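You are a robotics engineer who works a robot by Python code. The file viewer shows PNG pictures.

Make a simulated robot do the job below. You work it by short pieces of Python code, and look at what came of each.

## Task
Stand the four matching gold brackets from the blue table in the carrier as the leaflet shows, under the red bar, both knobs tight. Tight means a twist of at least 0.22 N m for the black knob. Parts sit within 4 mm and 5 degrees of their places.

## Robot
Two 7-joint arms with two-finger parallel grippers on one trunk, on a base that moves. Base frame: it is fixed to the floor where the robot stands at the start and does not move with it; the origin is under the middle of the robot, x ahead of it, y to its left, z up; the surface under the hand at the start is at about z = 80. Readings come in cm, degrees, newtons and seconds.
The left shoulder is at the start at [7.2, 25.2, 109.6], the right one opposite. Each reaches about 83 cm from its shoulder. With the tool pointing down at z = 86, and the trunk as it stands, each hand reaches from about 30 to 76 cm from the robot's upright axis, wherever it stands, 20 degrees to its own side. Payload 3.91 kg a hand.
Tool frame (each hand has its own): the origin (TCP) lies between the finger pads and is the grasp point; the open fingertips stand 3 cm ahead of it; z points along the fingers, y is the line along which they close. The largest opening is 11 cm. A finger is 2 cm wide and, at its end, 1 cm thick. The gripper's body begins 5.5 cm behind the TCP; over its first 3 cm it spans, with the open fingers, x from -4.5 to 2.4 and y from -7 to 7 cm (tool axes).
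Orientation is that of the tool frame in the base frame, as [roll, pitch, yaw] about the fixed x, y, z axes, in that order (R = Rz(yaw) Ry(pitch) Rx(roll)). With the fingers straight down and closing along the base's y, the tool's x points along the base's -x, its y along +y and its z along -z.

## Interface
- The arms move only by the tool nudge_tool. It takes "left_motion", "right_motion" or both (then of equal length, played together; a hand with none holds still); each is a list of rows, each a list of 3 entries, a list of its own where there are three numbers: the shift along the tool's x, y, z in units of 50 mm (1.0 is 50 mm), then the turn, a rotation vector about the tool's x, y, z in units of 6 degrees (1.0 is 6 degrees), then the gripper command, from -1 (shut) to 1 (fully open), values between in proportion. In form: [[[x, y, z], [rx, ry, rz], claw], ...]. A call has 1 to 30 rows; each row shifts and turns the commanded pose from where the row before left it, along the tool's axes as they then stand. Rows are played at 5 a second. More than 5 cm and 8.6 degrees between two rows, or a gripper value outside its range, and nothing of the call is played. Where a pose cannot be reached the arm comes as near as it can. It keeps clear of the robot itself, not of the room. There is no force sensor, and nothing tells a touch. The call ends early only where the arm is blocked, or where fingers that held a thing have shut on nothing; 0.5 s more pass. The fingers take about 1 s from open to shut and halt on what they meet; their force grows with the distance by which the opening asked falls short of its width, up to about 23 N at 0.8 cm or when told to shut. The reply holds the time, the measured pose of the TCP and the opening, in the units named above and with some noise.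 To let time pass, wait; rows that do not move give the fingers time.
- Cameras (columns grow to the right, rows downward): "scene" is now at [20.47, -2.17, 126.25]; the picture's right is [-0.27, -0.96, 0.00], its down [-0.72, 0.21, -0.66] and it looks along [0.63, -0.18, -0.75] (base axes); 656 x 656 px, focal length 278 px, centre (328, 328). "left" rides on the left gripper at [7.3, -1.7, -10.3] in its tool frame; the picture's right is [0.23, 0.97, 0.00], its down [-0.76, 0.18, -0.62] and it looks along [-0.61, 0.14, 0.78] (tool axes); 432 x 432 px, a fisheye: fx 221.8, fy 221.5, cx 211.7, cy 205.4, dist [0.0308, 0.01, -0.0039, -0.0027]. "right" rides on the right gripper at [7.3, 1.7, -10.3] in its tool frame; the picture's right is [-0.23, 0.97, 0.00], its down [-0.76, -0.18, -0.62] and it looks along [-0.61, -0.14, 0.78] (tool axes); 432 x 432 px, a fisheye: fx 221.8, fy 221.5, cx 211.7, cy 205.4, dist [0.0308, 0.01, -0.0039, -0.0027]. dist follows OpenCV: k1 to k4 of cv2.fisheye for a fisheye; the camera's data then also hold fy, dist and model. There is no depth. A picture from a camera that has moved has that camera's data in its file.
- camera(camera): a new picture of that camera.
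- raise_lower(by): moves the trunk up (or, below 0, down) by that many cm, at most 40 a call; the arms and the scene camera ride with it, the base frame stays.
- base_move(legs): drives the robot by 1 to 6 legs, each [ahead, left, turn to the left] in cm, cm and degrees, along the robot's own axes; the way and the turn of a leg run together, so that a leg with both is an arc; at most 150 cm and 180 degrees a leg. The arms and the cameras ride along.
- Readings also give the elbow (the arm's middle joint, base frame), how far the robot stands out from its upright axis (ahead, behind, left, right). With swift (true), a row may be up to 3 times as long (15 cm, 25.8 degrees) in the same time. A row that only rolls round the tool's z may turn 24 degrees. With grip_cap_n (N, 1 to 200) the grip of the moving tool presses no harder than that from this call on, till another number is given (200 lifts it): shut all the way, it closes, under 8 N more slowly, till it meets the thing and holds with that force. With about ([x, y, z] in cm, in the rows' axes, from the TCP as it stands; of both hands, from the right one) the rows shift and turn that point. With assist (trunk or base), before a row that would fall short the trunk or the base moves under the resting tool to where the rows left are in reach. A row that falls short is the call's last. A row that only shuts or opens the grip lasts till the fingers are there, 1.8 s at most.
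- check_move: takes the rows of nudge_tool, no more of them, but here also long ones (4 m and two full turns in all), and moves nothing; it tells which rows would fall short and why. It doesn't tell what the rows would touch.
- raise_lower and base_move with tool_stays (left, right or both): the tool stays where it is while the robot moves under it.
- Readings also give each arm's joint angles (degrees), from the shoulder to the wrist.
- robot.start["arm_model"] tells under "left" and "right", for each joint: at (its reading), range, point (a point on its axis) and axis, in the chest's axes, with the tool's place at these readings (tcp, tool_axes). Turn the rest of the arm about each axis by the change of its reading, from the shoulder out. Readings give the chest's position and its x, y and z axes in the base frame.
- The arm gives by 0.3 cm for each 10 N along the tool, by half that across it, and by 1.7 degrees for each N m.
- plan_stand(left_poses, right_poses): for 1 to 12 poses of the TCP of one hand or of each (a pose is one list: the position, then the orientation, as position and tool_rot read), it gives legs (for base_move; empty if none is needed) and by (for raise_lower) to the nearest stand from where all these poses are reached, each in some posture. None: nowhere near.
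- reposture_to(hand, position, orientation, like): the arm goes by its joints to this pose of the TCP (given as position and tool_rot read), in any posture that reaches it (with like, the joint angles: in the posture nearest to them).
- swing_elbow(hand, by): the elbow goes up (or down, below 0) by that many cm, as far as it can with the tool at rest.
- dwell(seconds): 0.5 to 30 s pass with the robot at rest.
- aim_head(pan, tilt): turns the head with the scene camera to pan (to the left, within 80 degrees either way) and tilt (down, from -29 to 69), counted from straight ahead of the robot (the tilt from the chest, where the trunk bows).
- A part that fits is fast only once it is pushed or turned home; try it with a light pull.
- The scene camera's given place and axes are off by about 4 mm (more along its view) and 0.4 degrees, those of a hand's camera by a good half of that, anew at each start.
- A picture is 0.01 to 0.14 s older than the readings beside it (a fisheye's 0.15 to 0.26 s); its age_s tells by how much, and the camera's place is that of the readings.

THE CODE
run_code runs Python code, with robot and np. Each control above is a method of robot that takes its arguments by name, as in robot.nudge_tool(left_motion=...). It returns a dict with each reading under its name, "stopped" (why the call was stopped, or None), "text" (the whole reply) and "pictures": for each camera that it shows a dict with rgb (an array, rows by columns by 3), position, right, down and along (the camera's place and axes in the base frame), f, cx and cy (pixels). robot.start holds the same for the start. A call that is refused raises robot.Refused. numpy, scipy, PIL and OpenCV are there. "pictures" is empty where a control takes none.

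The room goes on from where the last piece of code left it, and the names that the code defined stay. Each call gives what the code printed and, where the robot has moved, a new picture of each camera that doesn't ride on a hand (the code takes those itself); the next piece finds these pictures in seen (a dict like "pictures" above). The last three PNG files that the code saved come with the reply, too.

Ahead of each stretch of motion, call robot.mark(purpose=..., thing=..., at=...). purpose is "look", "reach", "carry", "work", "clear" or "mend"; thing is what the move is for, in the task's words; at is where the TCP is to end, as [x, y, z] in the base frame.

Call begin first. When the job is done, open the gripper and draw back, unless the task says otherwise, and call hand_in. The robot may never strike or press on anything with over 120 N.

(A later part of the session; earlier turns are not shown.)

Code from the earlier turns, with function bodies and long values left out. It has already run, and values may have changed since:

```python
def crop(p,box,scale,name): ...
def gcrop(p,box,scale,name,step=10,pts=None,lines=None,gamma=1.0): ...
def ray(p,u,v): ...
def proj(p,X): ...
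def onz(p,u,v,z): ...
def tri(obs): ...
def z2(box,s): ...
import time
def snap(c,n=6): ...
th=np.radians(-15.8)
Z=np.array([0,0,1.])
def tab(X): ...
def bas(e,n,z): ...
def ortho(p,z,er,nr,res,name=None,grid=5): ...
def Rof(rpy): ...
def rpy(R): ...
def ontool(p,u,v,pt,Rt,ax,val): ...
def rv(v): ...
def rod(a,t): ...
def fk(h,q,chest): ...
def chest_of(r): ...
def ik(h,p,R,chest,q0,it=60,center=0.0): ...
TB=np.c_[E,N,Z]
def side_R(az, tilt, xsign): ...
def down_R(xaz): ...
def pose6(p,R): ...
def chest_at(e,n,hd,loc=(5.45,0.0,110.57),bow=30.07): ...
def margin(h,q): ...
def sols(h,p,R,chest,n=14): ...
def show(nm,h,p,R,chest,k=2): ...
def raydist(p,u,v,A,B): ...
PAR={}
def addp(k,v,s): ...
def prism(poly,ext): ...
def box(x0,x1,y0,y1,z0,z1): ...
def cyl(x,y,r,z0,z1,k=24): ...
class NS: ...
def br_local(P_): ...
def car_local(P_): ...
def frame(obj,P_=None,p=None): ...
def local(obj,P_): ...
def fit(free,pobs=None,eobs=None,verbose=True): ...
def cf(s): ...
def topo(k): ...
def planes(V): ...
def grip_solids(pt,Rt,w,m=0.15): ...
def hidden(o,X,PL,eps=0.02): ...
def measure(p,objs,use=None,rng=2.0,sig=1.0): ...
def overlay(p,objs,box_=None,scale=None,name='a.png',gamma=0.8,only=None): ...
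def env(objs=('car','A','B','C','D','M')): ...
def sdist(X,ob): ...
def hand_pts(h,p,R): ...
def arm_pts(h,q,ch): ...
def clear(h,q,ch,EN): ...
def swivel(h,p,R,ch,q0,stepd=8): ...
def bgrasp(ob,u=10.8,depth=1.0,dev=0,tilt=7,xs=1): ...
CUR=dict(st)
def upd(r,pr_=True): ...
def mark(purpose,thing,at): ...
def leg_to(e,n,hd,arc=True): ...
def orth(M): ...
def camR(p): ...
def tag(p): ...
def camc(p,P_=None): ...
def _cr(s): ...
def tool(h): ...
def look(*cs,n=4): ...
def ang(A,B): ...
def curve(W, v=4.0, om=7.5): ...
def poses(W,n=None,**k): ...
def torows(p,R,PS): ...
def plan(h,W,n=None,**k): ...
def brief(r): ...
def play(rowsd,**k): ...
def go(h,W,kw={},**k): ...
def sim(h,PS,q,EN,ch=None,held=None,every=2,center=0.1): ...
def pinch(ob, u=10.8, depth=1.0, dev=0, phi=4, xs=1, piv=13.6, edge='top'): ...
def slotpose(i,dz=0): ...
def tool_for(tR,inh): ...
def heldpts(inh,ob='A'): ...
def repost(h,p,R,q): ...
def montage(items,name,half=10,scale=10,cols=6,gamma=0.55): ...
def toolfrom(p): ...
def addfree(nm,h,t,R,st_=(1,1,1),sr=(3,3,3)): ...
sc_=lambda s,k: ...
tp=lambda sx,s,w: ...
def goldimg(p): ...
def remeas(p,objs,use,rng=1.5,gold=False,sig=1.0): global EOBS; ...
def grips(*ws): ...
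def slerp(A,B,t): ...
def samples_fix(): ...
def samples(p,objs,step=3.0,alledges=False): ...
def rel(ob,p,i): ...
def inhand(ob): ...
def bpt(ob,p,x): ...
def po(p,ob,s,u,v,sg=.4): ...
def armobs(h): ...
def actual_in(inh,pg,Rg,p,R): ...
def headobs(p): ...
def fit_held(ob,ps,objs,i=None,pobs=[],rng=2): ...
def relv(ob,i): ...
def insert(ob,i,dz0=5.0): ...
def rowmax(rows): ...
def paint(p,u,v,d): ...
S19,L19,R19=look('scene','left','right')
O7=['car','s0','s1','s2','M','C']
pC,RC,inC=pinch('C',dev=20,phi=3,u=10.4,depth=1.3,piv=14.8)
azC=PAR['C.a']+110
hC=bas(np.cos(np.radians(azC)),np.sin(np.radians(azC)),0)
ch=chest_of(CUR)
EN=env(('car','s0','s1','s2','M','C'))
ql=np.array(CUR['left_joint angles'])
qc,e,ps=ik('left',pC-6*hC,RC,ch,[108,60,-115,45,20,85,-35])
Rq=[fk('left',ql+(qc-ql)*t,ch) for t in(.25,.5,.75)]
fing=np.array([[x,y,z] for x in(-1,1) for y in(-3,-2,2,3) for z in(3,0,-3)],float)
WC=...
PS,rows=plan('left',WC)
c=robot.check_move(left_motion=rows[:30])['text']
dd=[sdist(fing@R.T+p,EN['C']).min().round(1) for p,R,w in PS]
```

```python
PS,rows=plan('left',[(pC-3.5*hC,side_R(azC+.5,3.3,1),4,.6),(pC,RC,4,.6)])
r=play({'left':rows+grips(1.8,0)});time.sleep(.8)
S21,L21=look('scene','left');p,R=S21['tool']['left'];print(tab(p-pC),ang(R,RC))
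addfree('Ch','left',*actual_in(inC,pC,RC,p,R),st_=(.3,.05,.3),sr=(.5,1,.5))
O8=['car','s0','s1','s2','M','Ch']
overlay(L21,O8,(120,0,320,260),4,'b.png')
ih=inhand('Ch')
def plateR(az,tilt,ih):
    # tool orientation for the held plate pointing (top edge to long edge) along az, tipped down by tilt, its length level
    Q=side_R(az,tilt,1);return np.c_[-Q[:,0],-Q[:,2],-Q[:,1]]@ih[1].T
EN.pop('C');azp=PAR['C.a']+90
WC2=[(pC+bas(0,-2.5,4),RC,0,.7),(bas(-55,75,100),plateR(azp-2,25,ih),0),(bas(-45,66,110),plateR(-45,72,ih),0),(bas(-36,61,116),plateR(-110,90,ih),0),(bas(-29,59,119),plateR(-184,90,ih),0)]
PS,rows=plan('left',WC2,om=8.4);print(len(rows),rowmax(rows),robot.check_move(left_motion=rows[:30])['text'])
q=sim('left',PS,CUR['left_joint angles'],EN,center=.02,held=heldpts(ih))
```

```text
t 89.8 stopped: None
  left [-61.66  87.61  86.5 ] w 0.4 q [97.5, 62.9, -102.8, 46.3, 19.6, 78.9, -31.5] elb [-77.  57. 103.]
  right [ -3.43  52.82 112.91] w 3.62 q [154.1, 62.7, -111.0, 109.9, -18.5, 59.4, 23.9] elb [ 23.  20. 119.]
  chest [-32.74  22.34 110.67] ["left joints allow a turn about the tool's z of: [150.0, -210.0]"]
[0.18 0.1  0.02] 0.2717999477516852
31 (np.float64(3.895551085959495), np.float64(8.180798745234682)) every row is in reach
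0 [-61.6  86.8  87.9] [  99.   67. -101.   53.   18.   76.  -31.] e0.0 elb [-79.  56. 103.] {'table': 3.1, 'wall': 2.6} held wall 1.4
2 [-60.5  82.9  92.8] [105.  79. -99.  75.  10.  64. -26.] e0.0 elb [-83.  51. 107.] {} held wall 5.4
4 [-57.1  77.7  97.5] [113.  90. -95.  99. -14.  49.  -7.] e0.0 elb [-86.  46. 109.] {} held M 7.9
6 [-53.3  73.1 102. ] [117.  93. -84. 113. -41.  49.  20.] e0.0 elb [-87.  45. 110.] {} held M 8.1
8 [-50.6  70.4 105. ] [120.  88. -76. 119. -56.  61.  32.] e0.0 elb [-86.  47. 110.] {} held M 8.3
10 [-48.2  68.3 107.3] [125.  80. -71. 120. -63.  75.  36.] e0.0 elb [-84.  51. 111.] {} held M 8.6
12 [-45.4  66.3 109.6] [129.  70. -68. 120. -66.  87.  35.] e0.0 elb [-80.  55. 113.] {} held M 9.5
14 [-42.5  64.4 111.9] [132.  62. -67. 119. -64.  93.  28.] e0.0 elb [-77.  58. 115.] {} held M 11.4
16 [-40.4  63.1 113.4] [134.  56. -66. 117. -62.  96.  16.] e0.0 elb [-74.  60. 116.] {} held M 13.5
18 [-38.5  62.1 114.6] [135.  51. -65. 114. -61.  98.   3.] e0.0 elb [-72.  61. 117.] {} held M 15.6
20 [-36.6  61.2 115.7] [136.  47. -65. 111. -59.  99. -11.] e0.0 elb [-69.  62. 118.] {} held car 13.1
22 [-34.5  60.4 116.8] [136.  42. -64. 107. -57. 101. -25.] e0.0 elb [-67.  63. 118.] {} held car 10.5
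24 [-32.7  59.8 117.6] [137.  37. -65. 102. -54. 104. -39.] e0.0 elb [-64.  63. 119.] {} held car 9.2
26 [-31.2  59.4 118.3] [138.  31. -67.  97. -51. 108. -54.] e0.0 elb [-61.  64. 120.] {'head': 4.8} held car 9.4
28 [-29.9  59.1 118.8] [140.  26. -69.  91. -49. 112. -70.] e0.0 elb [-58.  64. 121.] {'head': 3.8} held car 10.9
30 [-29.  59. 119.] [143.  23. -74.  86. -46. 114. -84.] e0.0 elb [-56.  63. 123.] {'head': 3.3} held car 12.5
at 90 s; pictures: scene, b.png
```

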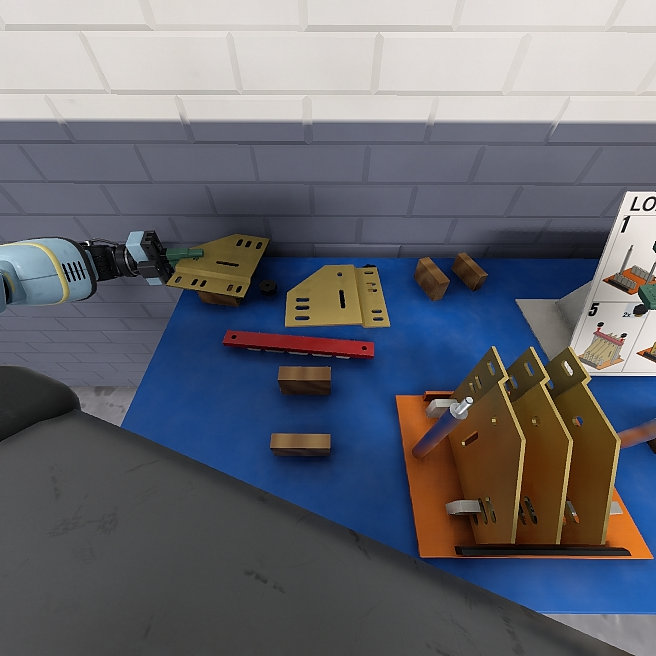

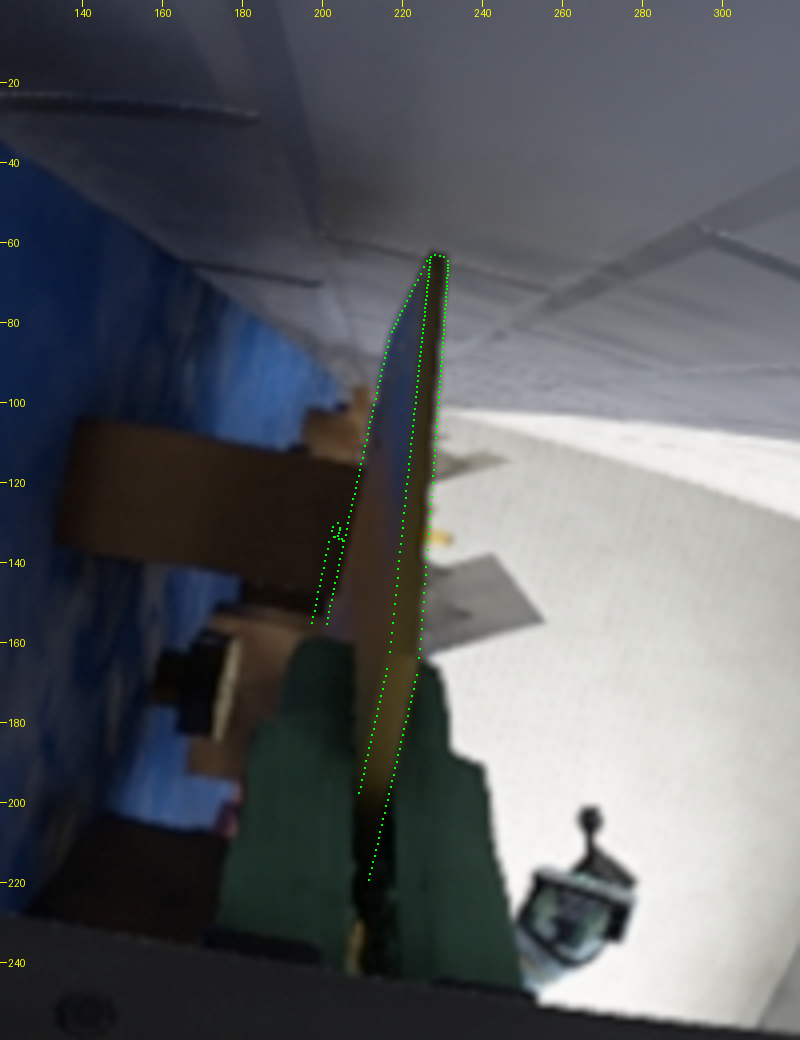

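```python
def standnow(): x,y,a=CUR['robot x, y, heading'];t=tab([x,y,0]);return (t[0],t[1],a-np.degrees(th))
def ride(p,R,s0,s1):
    Q=rv([0,0,np.radians(s1[2]-s0[2])]);return bas(s1[0],s1[1],0)+Q@(p-bas(s0[0],s0[1],0)),Q@R
def rideobs(o,s0,s1):
    t,Q=ride(np.zeros(3),np.eye(3),s0,s1);return ([(Ns@Q.T,ds+(Ns@Q.T)@t) for Ns,ds in o[0]],o[1]@Q.T+t)
sn=standnow();st3=(-8,10.5,-15)
WC2=[(pC+bas(0,-2.5,4),RC,0,.7),(bas(-55,75,100),plateR(azp-2,25,ih),0),(bas(-47,66,110),plateR(-45,72,ih),0),(bas(-41,61,116),plateR(-105,90,ih),0),(bas(-37,59,118.5),plateR(-165,90,ih),0)]
PS,rows=plan('left',WC2,om=8.4);print(len(rows),rowmax(rows),robot.check_move(left_motion=rows[:30])['text'])
q=sim('left',PS,CUR['left_joint angles'],EN,center=.02,held=heldpts(ih),every=7)
EN3=dict(EN);EN3['head']=rideobs(EN['head'],sn,st3);EN3['other']=rideobs(EN['other'],sn,st3)
p1,R1_=ride(*PS[-1][:2],sn,st3);pc,Rc=tool_for(slotpose(3,7),ih)
WC3=[(bas(-4,52,118),plateR(-175,90,ih),0),(pc+bas(0,3,12.5),Rc,0),(pc+bas(0,1,4),Rc,0),(pc,Rc,0,.7)]
q=sim('left',poses([(p1,R1_,0)]+WC3),q,EN3,ch=chest_at(*st3),center=.02,held=heldpts(ih),every=1)
```

```text
28 (np.float64(3.994686288134213), np.float64(8.388134140450363)) every row is in reach
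0 [-61.6  86.8  87.9] [  99.   67. -102.   53.   18.   76.  -31.] e0.0 elb [-79.  56. 103.] {'table': 3.1, 'wall': 2.6} held wall 1.5
7 [-52.1  71.3 103.9] [119.  91. -79. 117. -51.  57.  28.] e0.0 elb [-87.  46. 110.] {} held M 8.3
14 [-44.8  64.  112.3] [132.  65. -65. 119. -63.  95.  23.] e0.0 elb [-78.  57. 114.] {} held M 11.8
21 [-39.9  60.3 116.8] [136.  51. -62. 112. -54. 103. -24.] e0.0 elb [-71.  61. 117.] {} held car 15.1
27 [-37.   59.  118.5] [139.  38. -67. 100. -45. 113. -64.] e0.0 elb [-65.  63. 120.] {'head': 4.3} held head 16.1
0 [-11.6  52.3 118.5] [140.  34. -69.  97. -46. 113. -69.] e0.0 elb [-39.  54. 120.] {'head': 4.1} held car 5.8
1 [ -7.7  52.2 118.3] [141.  28. -71.  92. -47. 113. -74.] e0.0 elb [-36.  55. 121.] {'head': 3.8} held s1 6.0
2 [ -3.8  52.  118. ] [142.  21. -73.  87. -48. 112. -78.] e0.0 elb [-32.  55. 122.] {'head': 3.5} held s2 5.7
3 [ -0.   51.6 117.1] [142.  15. -75.  82. -49. 110. -82.] e0.0 elb [-28.  55. 123.] {'head': 3.7} held s2 4.8
4 [  2.7  50.6 114.9] [141.  12. -78.  82. -50. 107. -83.] e0.0 elb [-26.  55. 122.] {'head': 4.6} held s2 4.2
5 [  2.7  49.6 111.1] [138.  13. -80.  88. -51. 102. -81.] e0.0 elb [-27.  55. 121.] {} held s2 3.3
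6 [  2.6  48.9 107.3] [136.  15. -82.  94. -54.  97. -80.] e0.0 elb [-28.  56. 119.] {} held s2 3.2
7 [  2.6  48.2 104.5] [134.  15. -84.  97. -56.  94. -79.] e0.0 elb [-28.  56. 118.] {} held s2 3.2
8 [  2.6  47.8 102.9] [133.  15. -86.  99. -57.  92. -79.] e0.0 elb [-28.  56. 117.] {} held car 2.6
at 90 s; pictures: scene
```

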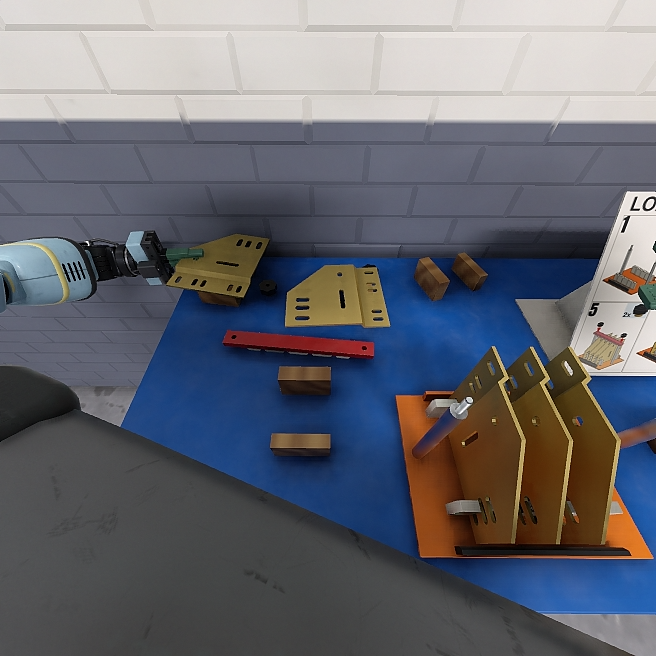

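```python
mark('carry','gold bracket',pc-7*Z)
r=play({'left':rows});time.sleep(.8)
S22,L22,R22=look('scene','left','right')
overlay(L22,O8,(0,0,432,300),3,'b.png');overlay(R22,O8,(0,0,432,300),3,'c.png')
```

```text
t 96.5 stopped: None
  left [-37.38  59.07 118.45] w 0.4 q [143.1, 40.2, -72.4, 100.1, -43.4, 110.7, -67.7] elb [-66.  62. 121.]
  right [ -3.43  52.84 112.89] w 3.62 q [154.2, 62.7, -110.9, 109.9, -18.5, 59.5, 24.0] elb [ 23.  20. 119.]
  chest [-32.74  22.26 110.57] ["left joints allow a turn about the tool's z of: [110.0, -250.0]"]
at 97 s; pictures: scene, b.png, c.png
```

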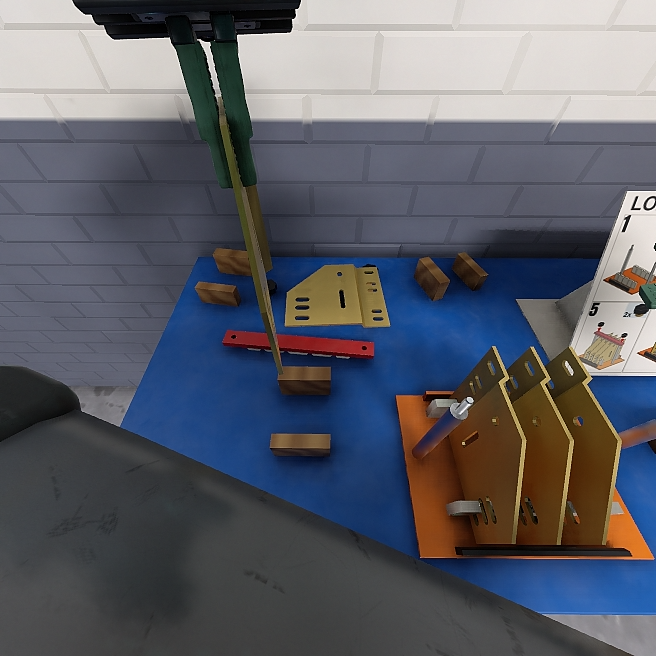

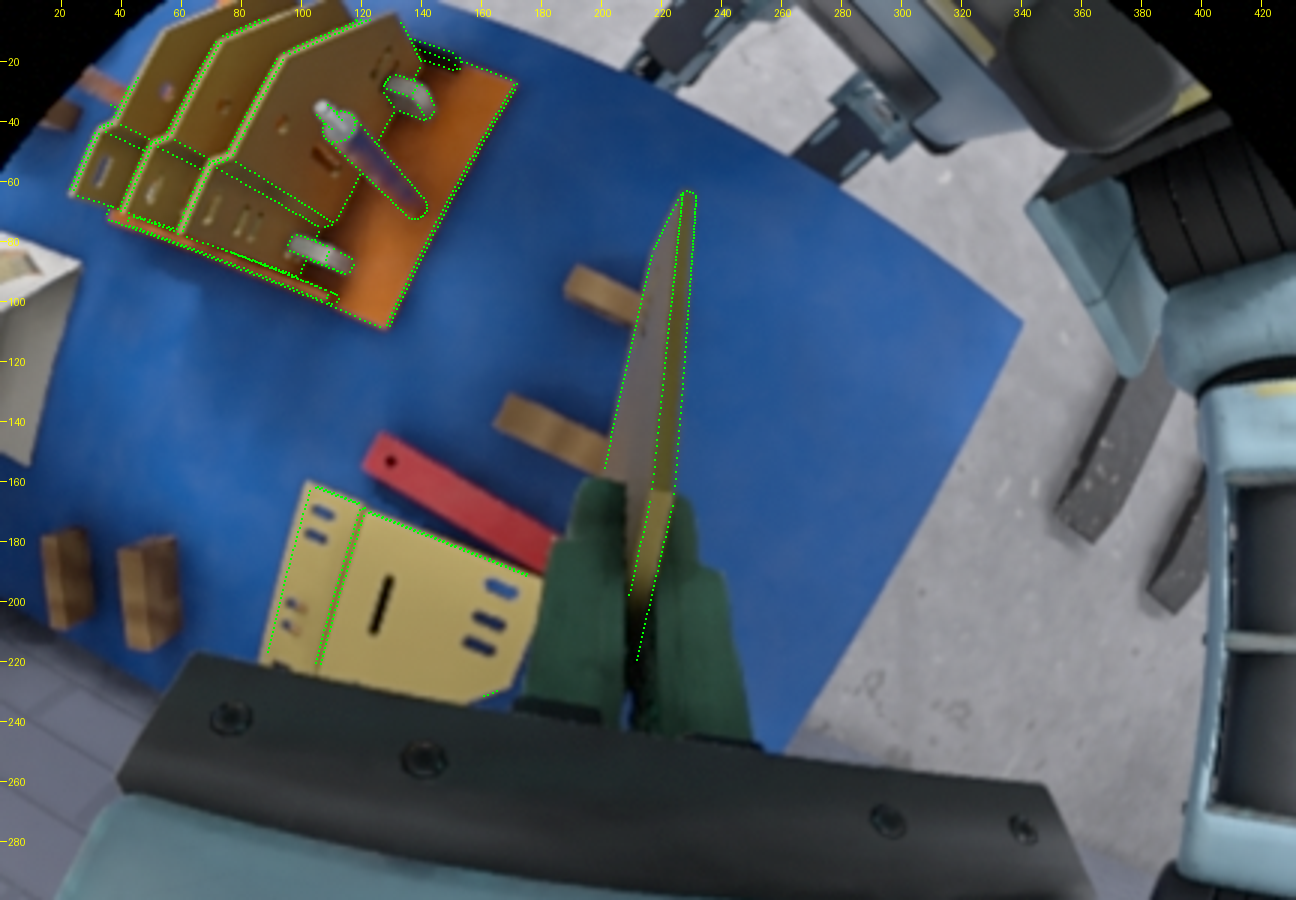

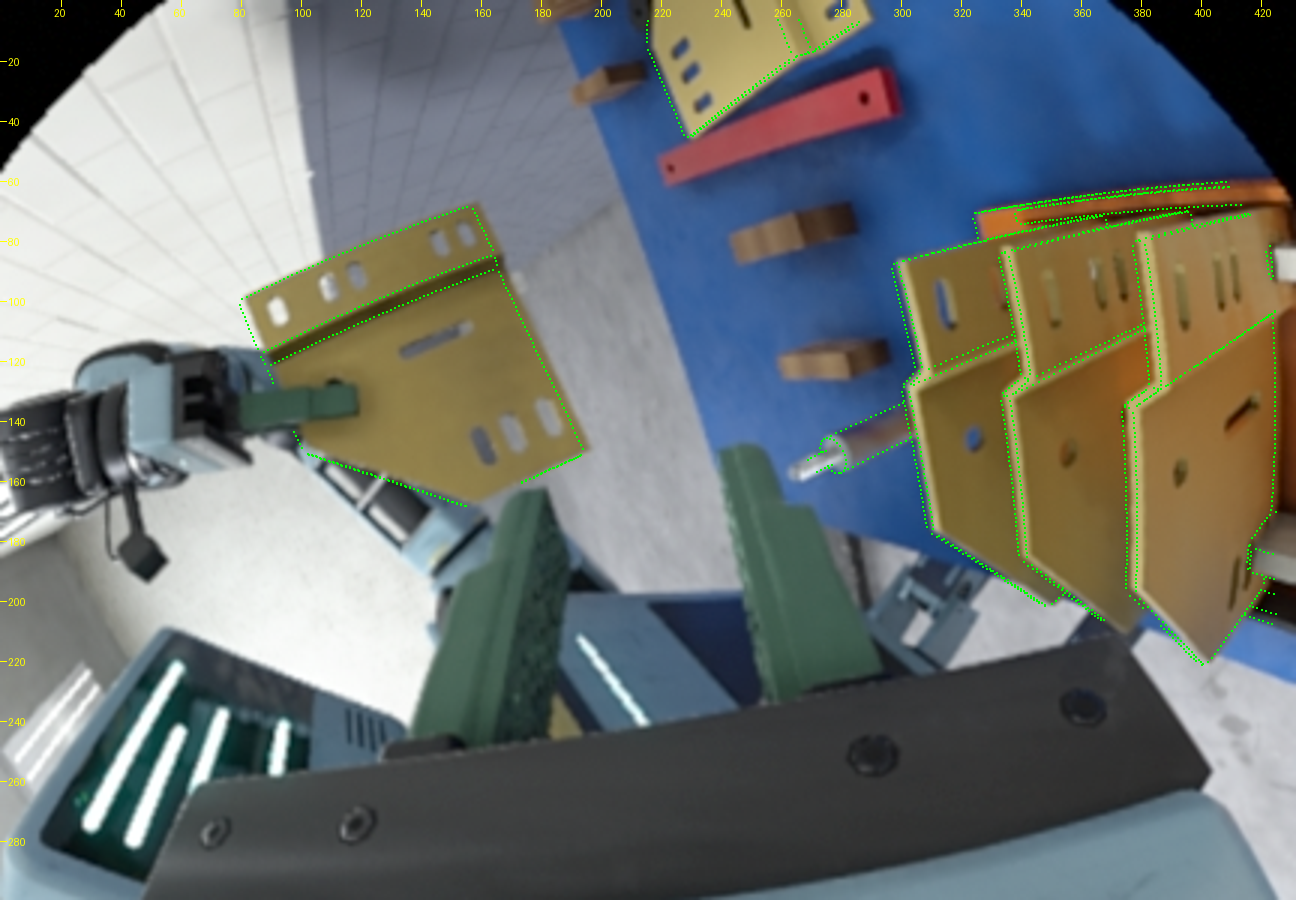

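```python
st3=(-10,11,-15)
r=upd(robot.base_move(legs=[leg_to(*st3)]),False);brief(r);print(np.round(standnow(),1));time.sleep(.6)
S23,L23,R23=look('scene','left','right')
fit_held('Ch',[L22,R22,S22,L23,R23],O8,pobs=[po(L22,'Ch','(b.cu,b.H,0)',220.4,163.3,.7),po(L22,'Ch','(0,b.H-b.cw,0)',229.2,63,.7)])
ih=inhand('Ch');pc,Rc=tool_for(slotpose(3,6.5),ih)
WC3=[(bas(-4,52.5,118),plateR(-175,90,ih),0),(pc+bas(0,3,13),Rc,0),(pc+bas(0,1,4),Rc,0),(pc,Rc,0,.7)]
EN['head']=headobs(S23);EN['other']=armobs('right')
PS,rows=plan('left',WC3,v=3.5);c=robot.check_move(left_motion=rows)['text'];print(c)
hp=heldpts(ih);dd=[min(sdist(hp@R.T+p,o).min() for o in EN.values()) for p,R,w in PS];print(np.round(dd,1))
if c.startswith('every') and min(dd)>1.8:
    r=play({'left':rows});time.sleep(.8)
    S24,L24,R24=look('scene','left','right');rel('Ch',S24,3)
    overlay(L24,O8,(90,30,370,280),4,'a.png');overlay(R24,O8,(130,0,380,180),5,'b.png')
    its=[(p_,*bpt('Ch',p_,x)) for p_,x in [(L24,'(b.cu,b.H,0)'),(L24,'(0,b.H-b.cw,0)'),(S24,'(0,0,0)'),(S24,'(0,b.H-b.cw,0)')]]
    montage(its,'c.png',half=10,scale=14,cols=4,gamma=.8);print([np.round(i[1:],1) for i in its])
```

```text
t 99.4 stopped: None
  left [-16.64  52.72 118.47] w 0.4 q [143.1, 40.2, -72.3, 100.2, -43.4, 110.7, -67.6] elb [-45.  53. 121.]
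  right [ 17.63  49.52 112.84] w 3.62 q [154.2, 62.7, -110.9, 109.9, -18.5, 59.5, 24.0] elb [ 47.  19. 119.]
  chest [ -9.    16.44 110.52] []
[ -9.9  10.8 -15. ]
Ch.t0=-0.04(0.03) Ch.r0=0.31(0.09) Ch.t1=-0.01(0.01) Ch.r1=0.25(0.20) Ch.t2=0.43(0.04) Ch.r2=0.33(0.09)
pt rms 0.51
edge mad [('l', 'Ch', 72, 0.28), ('r', 'Ch', 145, 0.39), ('s', 'Ch', 230, 0.36), ('l', 'Ch', 72, 0.3), ('r', 'Ch', 147, 0.48)]
every row is in reach
[3.8 5.6 5.5 5.3 4.7 4.6 3.4 3.3 3.2 3.2 2.1]
t 102.2 stopped: None
  left [  2.7   48.04 102.84] w 0.4 q [135.6, 11.1, -88.7, 94.9, -54.9, 90.0, -79.7] elb [-28.  56. 118.]
  right [ 17.69  49.47 112.99] w 3.62 q [154.4, 62.7, -110.8, 109.8, -18.5, 59.5, 24.1] elb [ 47.  19. 119.]
  chest [ -8.8   16.42 110.44] ["left joints allow a turn about the tool's z of: [100.0, -200.0]"]
   near bottom [0.08 0.03 6.65]
   far bottom [0.03 0.03 6.69]
   top [ 0.09 -0.01  6.67]
[array([220.1, 162.8]), array([228.9,  63.2]), array([419.6, 491.7]), array([443.3, 478.7])]
at 102 s; pictures: scene, a.png, b.png, c.png
```

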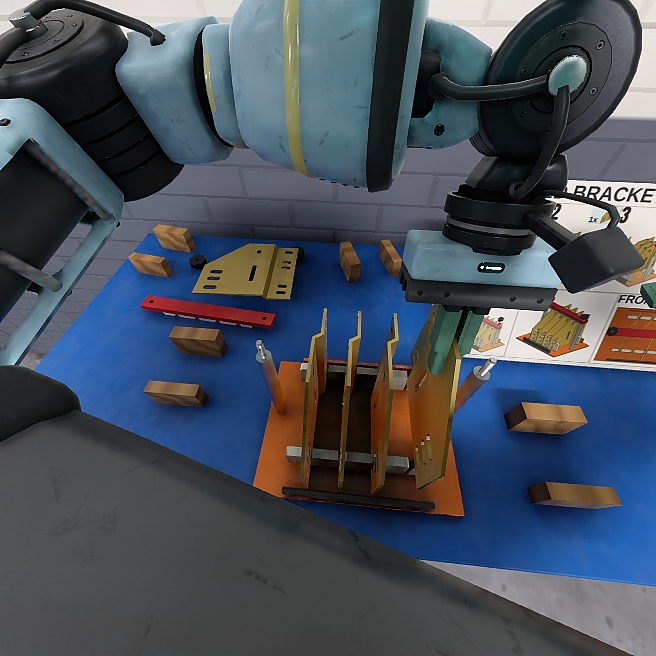

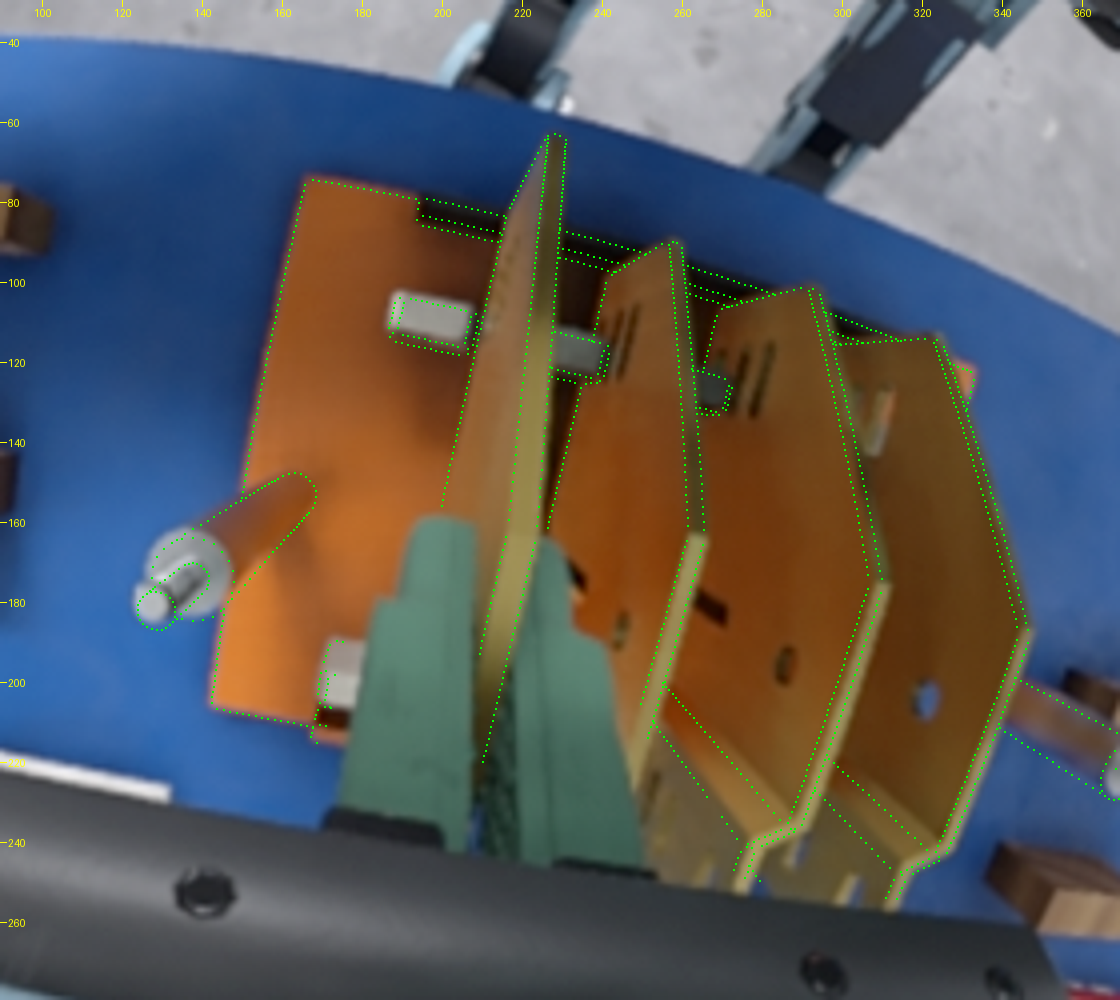

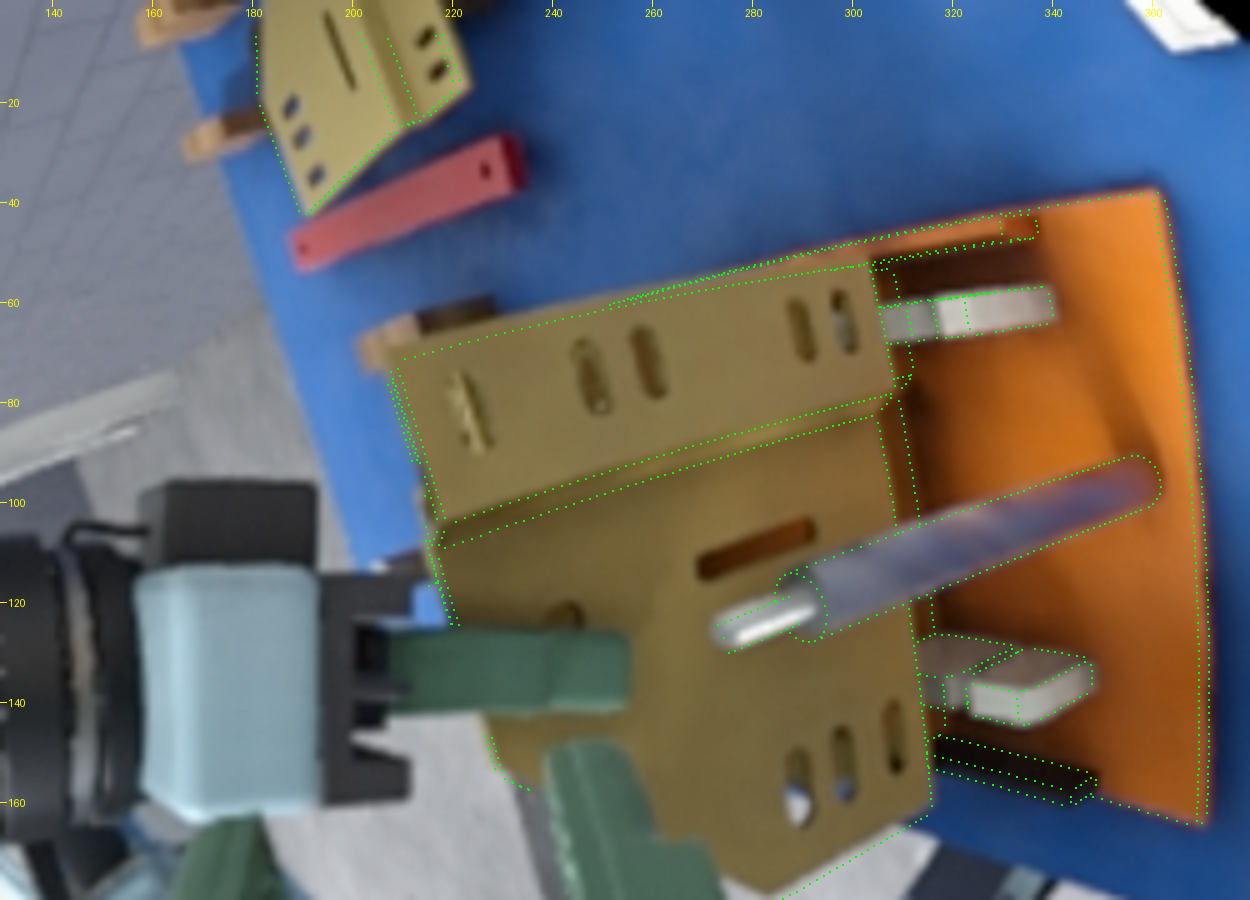

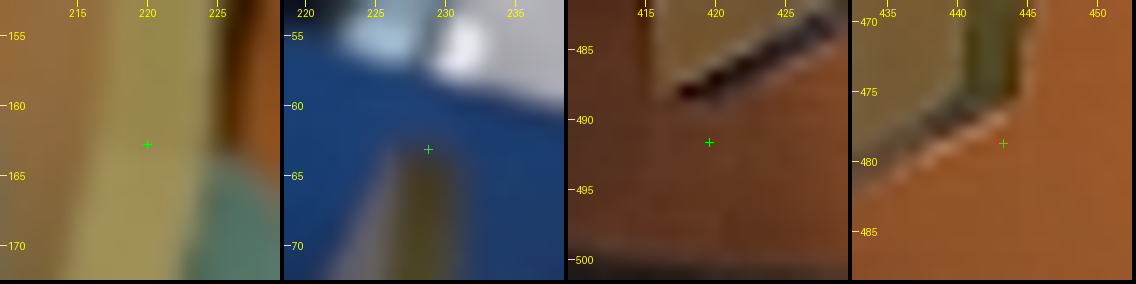

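```python
S24,L24,R24=look('scene','left','right');rel('Ch',S24,3)
addfree('Ch','left',*inhand('Ch'),st_=(.3,.05,.3),sr=(.5,1,.5))
pb=[po(L24,'Ch','(b.cu,b.H,0)',220.4,163,.8),po(L24,'Ch','(0,b.H-b.cw,0)',228.8,62.7),po(S24,'Ch','(0,0,0)',417.7,488.8),po(S24,'Ch','(0,b.H-b.cw,0)',442.4,475.6),po(R24,'Ch','(0,b.H-b.cw,.2)',282.5,178.8,.8)]
fit_held('Ch',[S24,L24,R24],O8,3,pobs=pb,rng=3)
overlay(L24,O8,(90,30,370,280),4,'a.png');overlay(R24,O8,(180,20,380,200),5,'b.png');overlay(S24,O8,(240,290,520,530),4.5,'c.png')
```

```text
near bottom [0.08 0.03 6.65]
   far bottom [0.03 0.03 6.69]
   top [ 0.09 -0.01  6.67]
Ch.t0=0.03(0.03) Ch.r0=-0.52(0.12) Ch.t1=0.03(0.02) Ch.r1=-0.74(0.18) Ch.t2=-0.21(0.04) Ch.r2=-0.41(0.13)
pt rms 2.06
edge mad [('s', 'Ch', 119, 0.37), ('l', 'Ch', 70, 0.37), ('r', 'Ch', 75, 0.47)]
   near bottom [-0.08  0.28  6.72]
   far bottom [-0.2   0.27  7.01]
   top [0.07 0.03 6.89]
at 102 s; pictures: a.png, b.png, c.png
```

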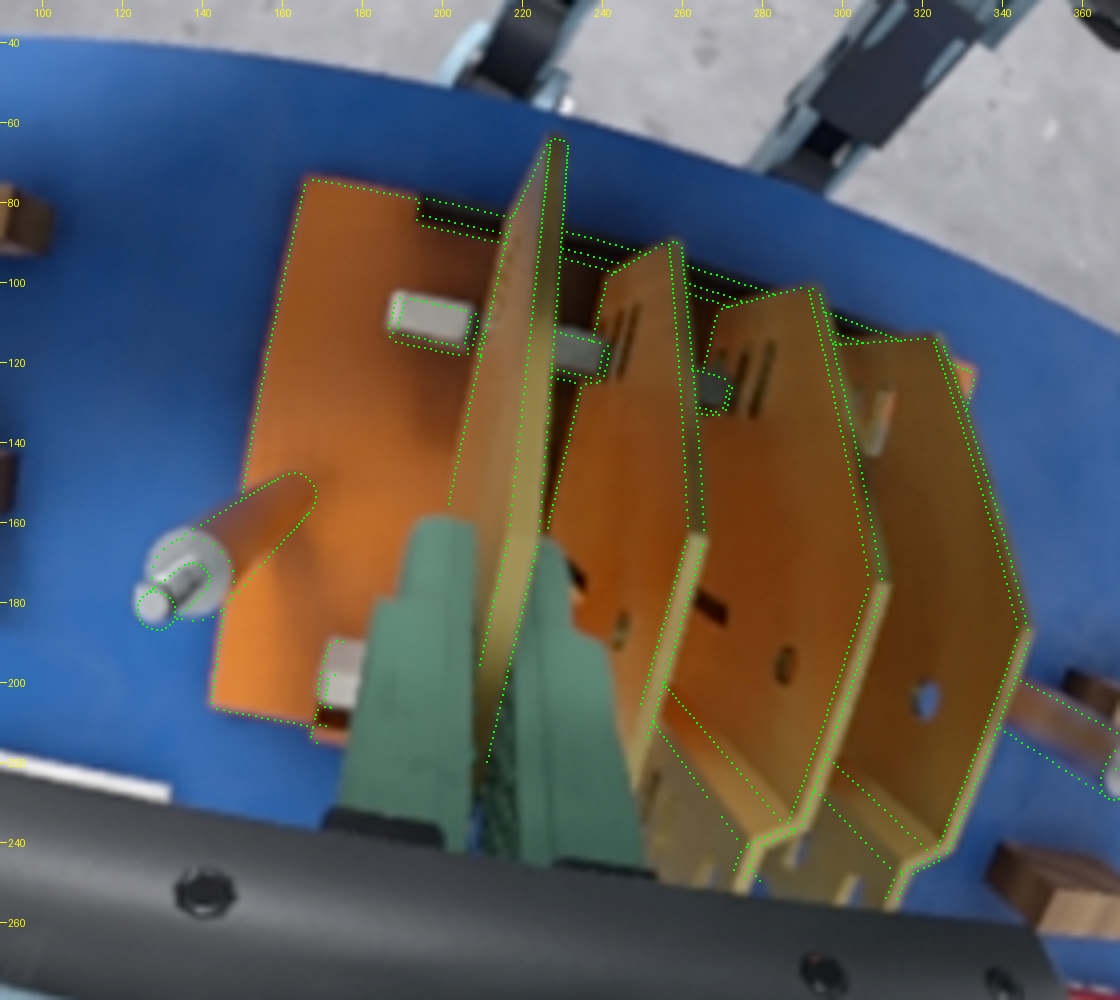

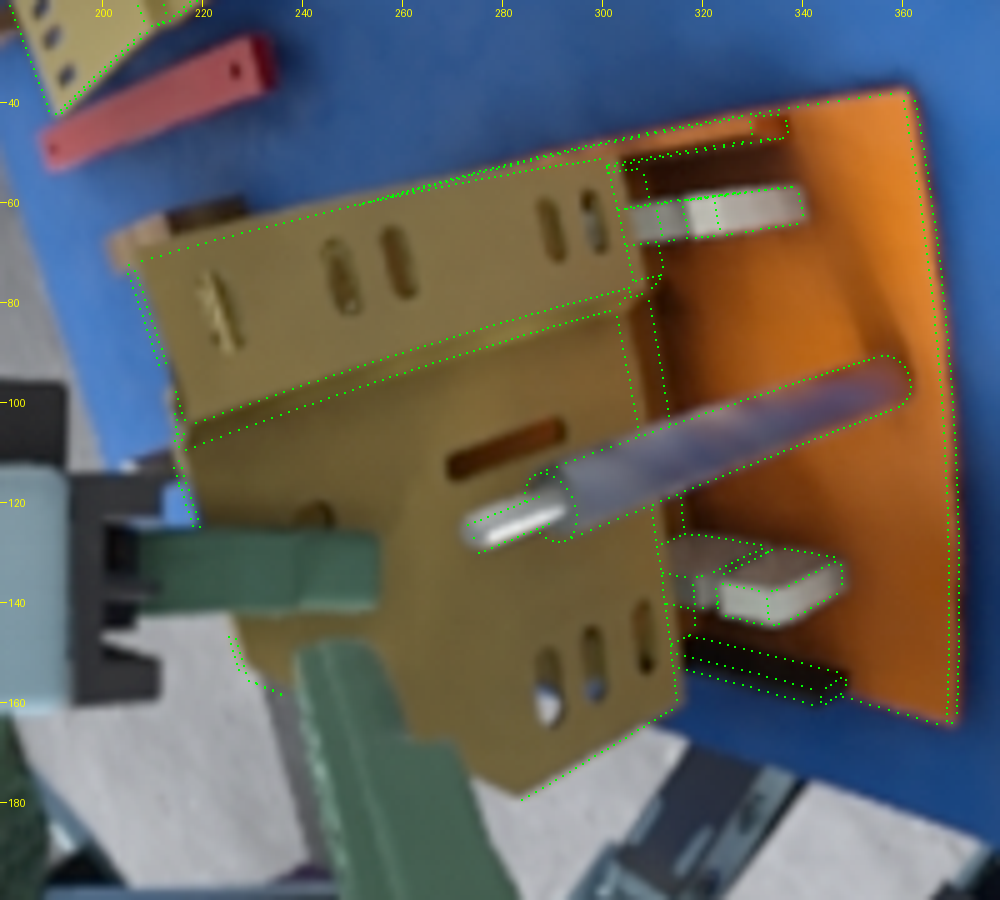

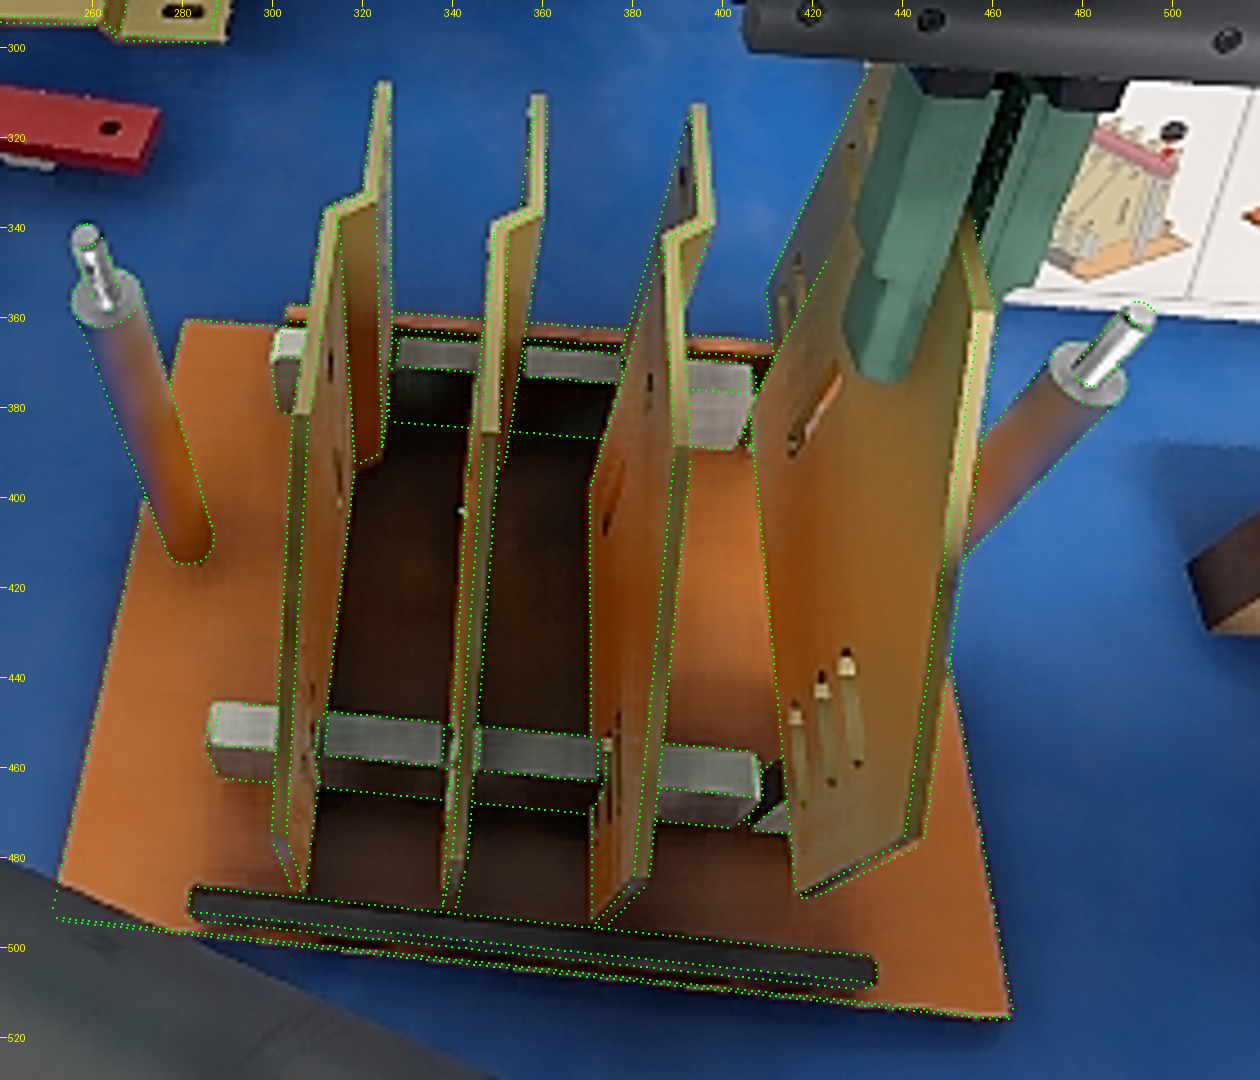

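```python
t,R=frame('Ch',PAR,S24);addfree('tmp',None,t,R,st_=(.3,.3,.3),sr=(.7,.7,.7))
Ot=['car','s0','s1','s2','tmp']
fit_held('tmp',[S24,R24],Ot,3,pobs=[(p,'tmp')+tuple(x) for p,_,*x in pb[2:]]+[po(R24,'tmp','(0,0,.2)',316.2,160.3,.8),po(S24,'tmp','(b.cu,b.H,0)',458.6,358.7,.6)],rng=3)
t,R=frame('tmp');pt,Rt=S24['tool']['left'];addfree('Ch','left',Rt.T@(t-pt),Rt.T@R)
overlay(R24,O8,(180,20,380,200),5,'b.png')
```

```text
tmp.t0=0.03(0.03) tmp.r0=0.41(0.18) tmp.t1=-0.02(0.04) tmp.r1=0.78(0.20) tmp.t2=-0.12(0.06) tmp.r2=-0.12(0.15)
pt rms 0.66
edge mad [('s', 'tmp', 116, 0.13), ('r', 'tmp', 104, 0.95)]
   near bottom [-0.07  0.31  6.6 ]
   far bottom [-0.15  0.31  6.61]
   top [0.16 0.31 6.6 ]
at 102 s; pictures: b.png
```

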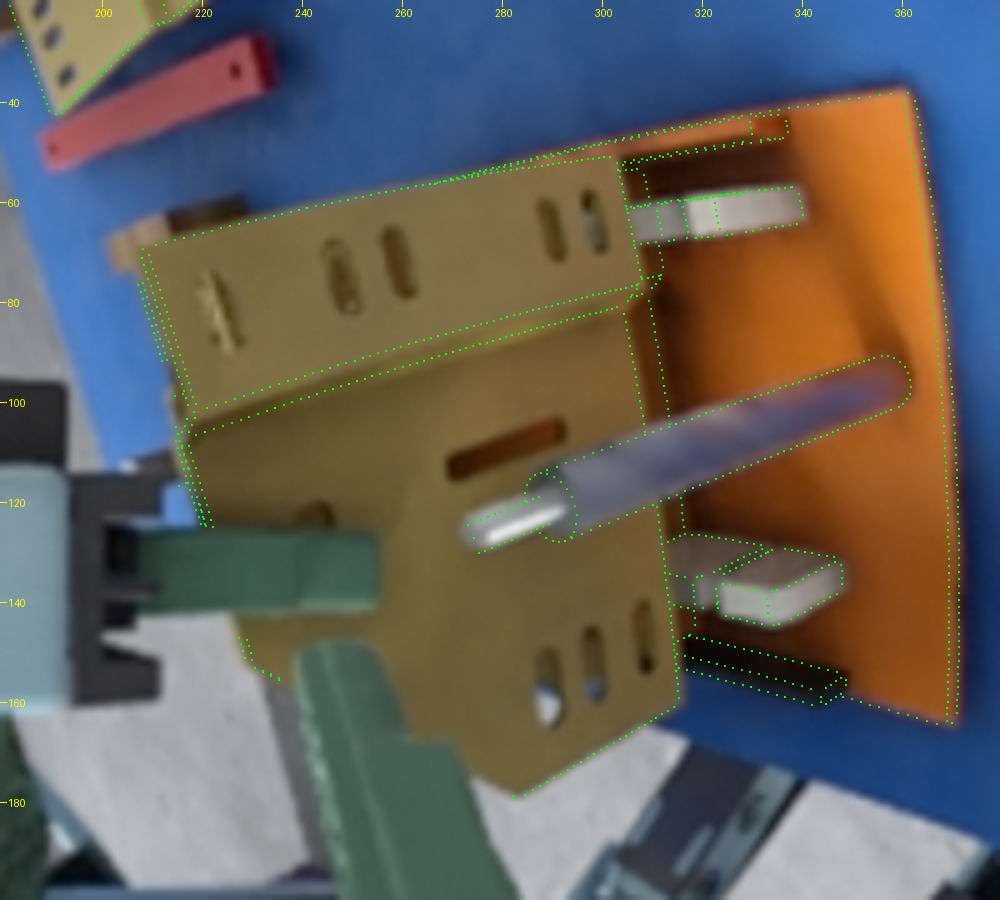

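```python
t_,R_h=inhand('Ch');u_=R_h[:,0].copy();u_[1]=0;u_/=np.linalg.norm(u_);n_=np.array([0,-1.,0]);Rn_=np.c_[u_,np.cross(n_,u_),n_]
t_=t_.copy();t_[1]=0.03
addfree('Ch','left',t_,Rn_);print(relv('Ch',3))
print(insert('Ch',3,5.2));time.sleep(.5)
S25,L25,R25=look('scene','left','right')
overlay(R25,O8,(180,20,380,200),5,'b.png');overlay(S25,O8,(240,290,520,530),4.5,'c.png')
```

```text
[[-0.03  0.31  6.6 ]
 [-0.15  0.31  6.61]
 [ 0.06  0.31  6.6 ]]
t 103.6 stopped: None
  left [ 2.72 47.6  99.11] w 0.4 q [131.9, 11.5, -90.7, 97.7, -58.8, 86.4, -79.5] elb [-28.  57. 116.]
  right [ 17.67  49.47 112.98] w 3.62 q [154.3, 62.7, -110.9, 109.8, -18.5, 59.5, 24.1] elb [ 47.  19. 119.]
  chest [ -8.82  16.43 110.44] ["left joints allow a turn about the tool's z of: [100.0, -210.0]"]
  rows 5 err [ 0.07  0.03 -0.13] [-0.09  0.04  0.04]
[[0.07 0.   2.68]
 [0.05 0.   2.65]
 [0.07 0.03 2.67]]
t 104.8 stopped: None
  left [ 2.73 47.55 96.14] w 0.4 q [129.6, 11.7, -92.9, 98.8, -61.3, 83.7, -79.9] elb [-28.  57. 115.]
  right [ 17.69  49.48 112.96] w 3.62 q [154.2, 62.7, -110.9, 109.9, -18.5, 59.5, 24.0] elb [ 47.  19. 119.]
  chest [ -8.75  16.41 110.6 ] ["left joints allow a turn about the tool's z of: [100.0, -230.0]"]
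  rows 4 err [ 0.03 -0.06 -0.04] [-0.12 -0.09 -0.12]
[[ 0.03 -0.09 -0.07]
 [ 0.07 -0.09 -0.1 ]
 [ 0.03 -0.06 -0.09]]
True
at 105 s; pictures: scene, b.png, c.png
```

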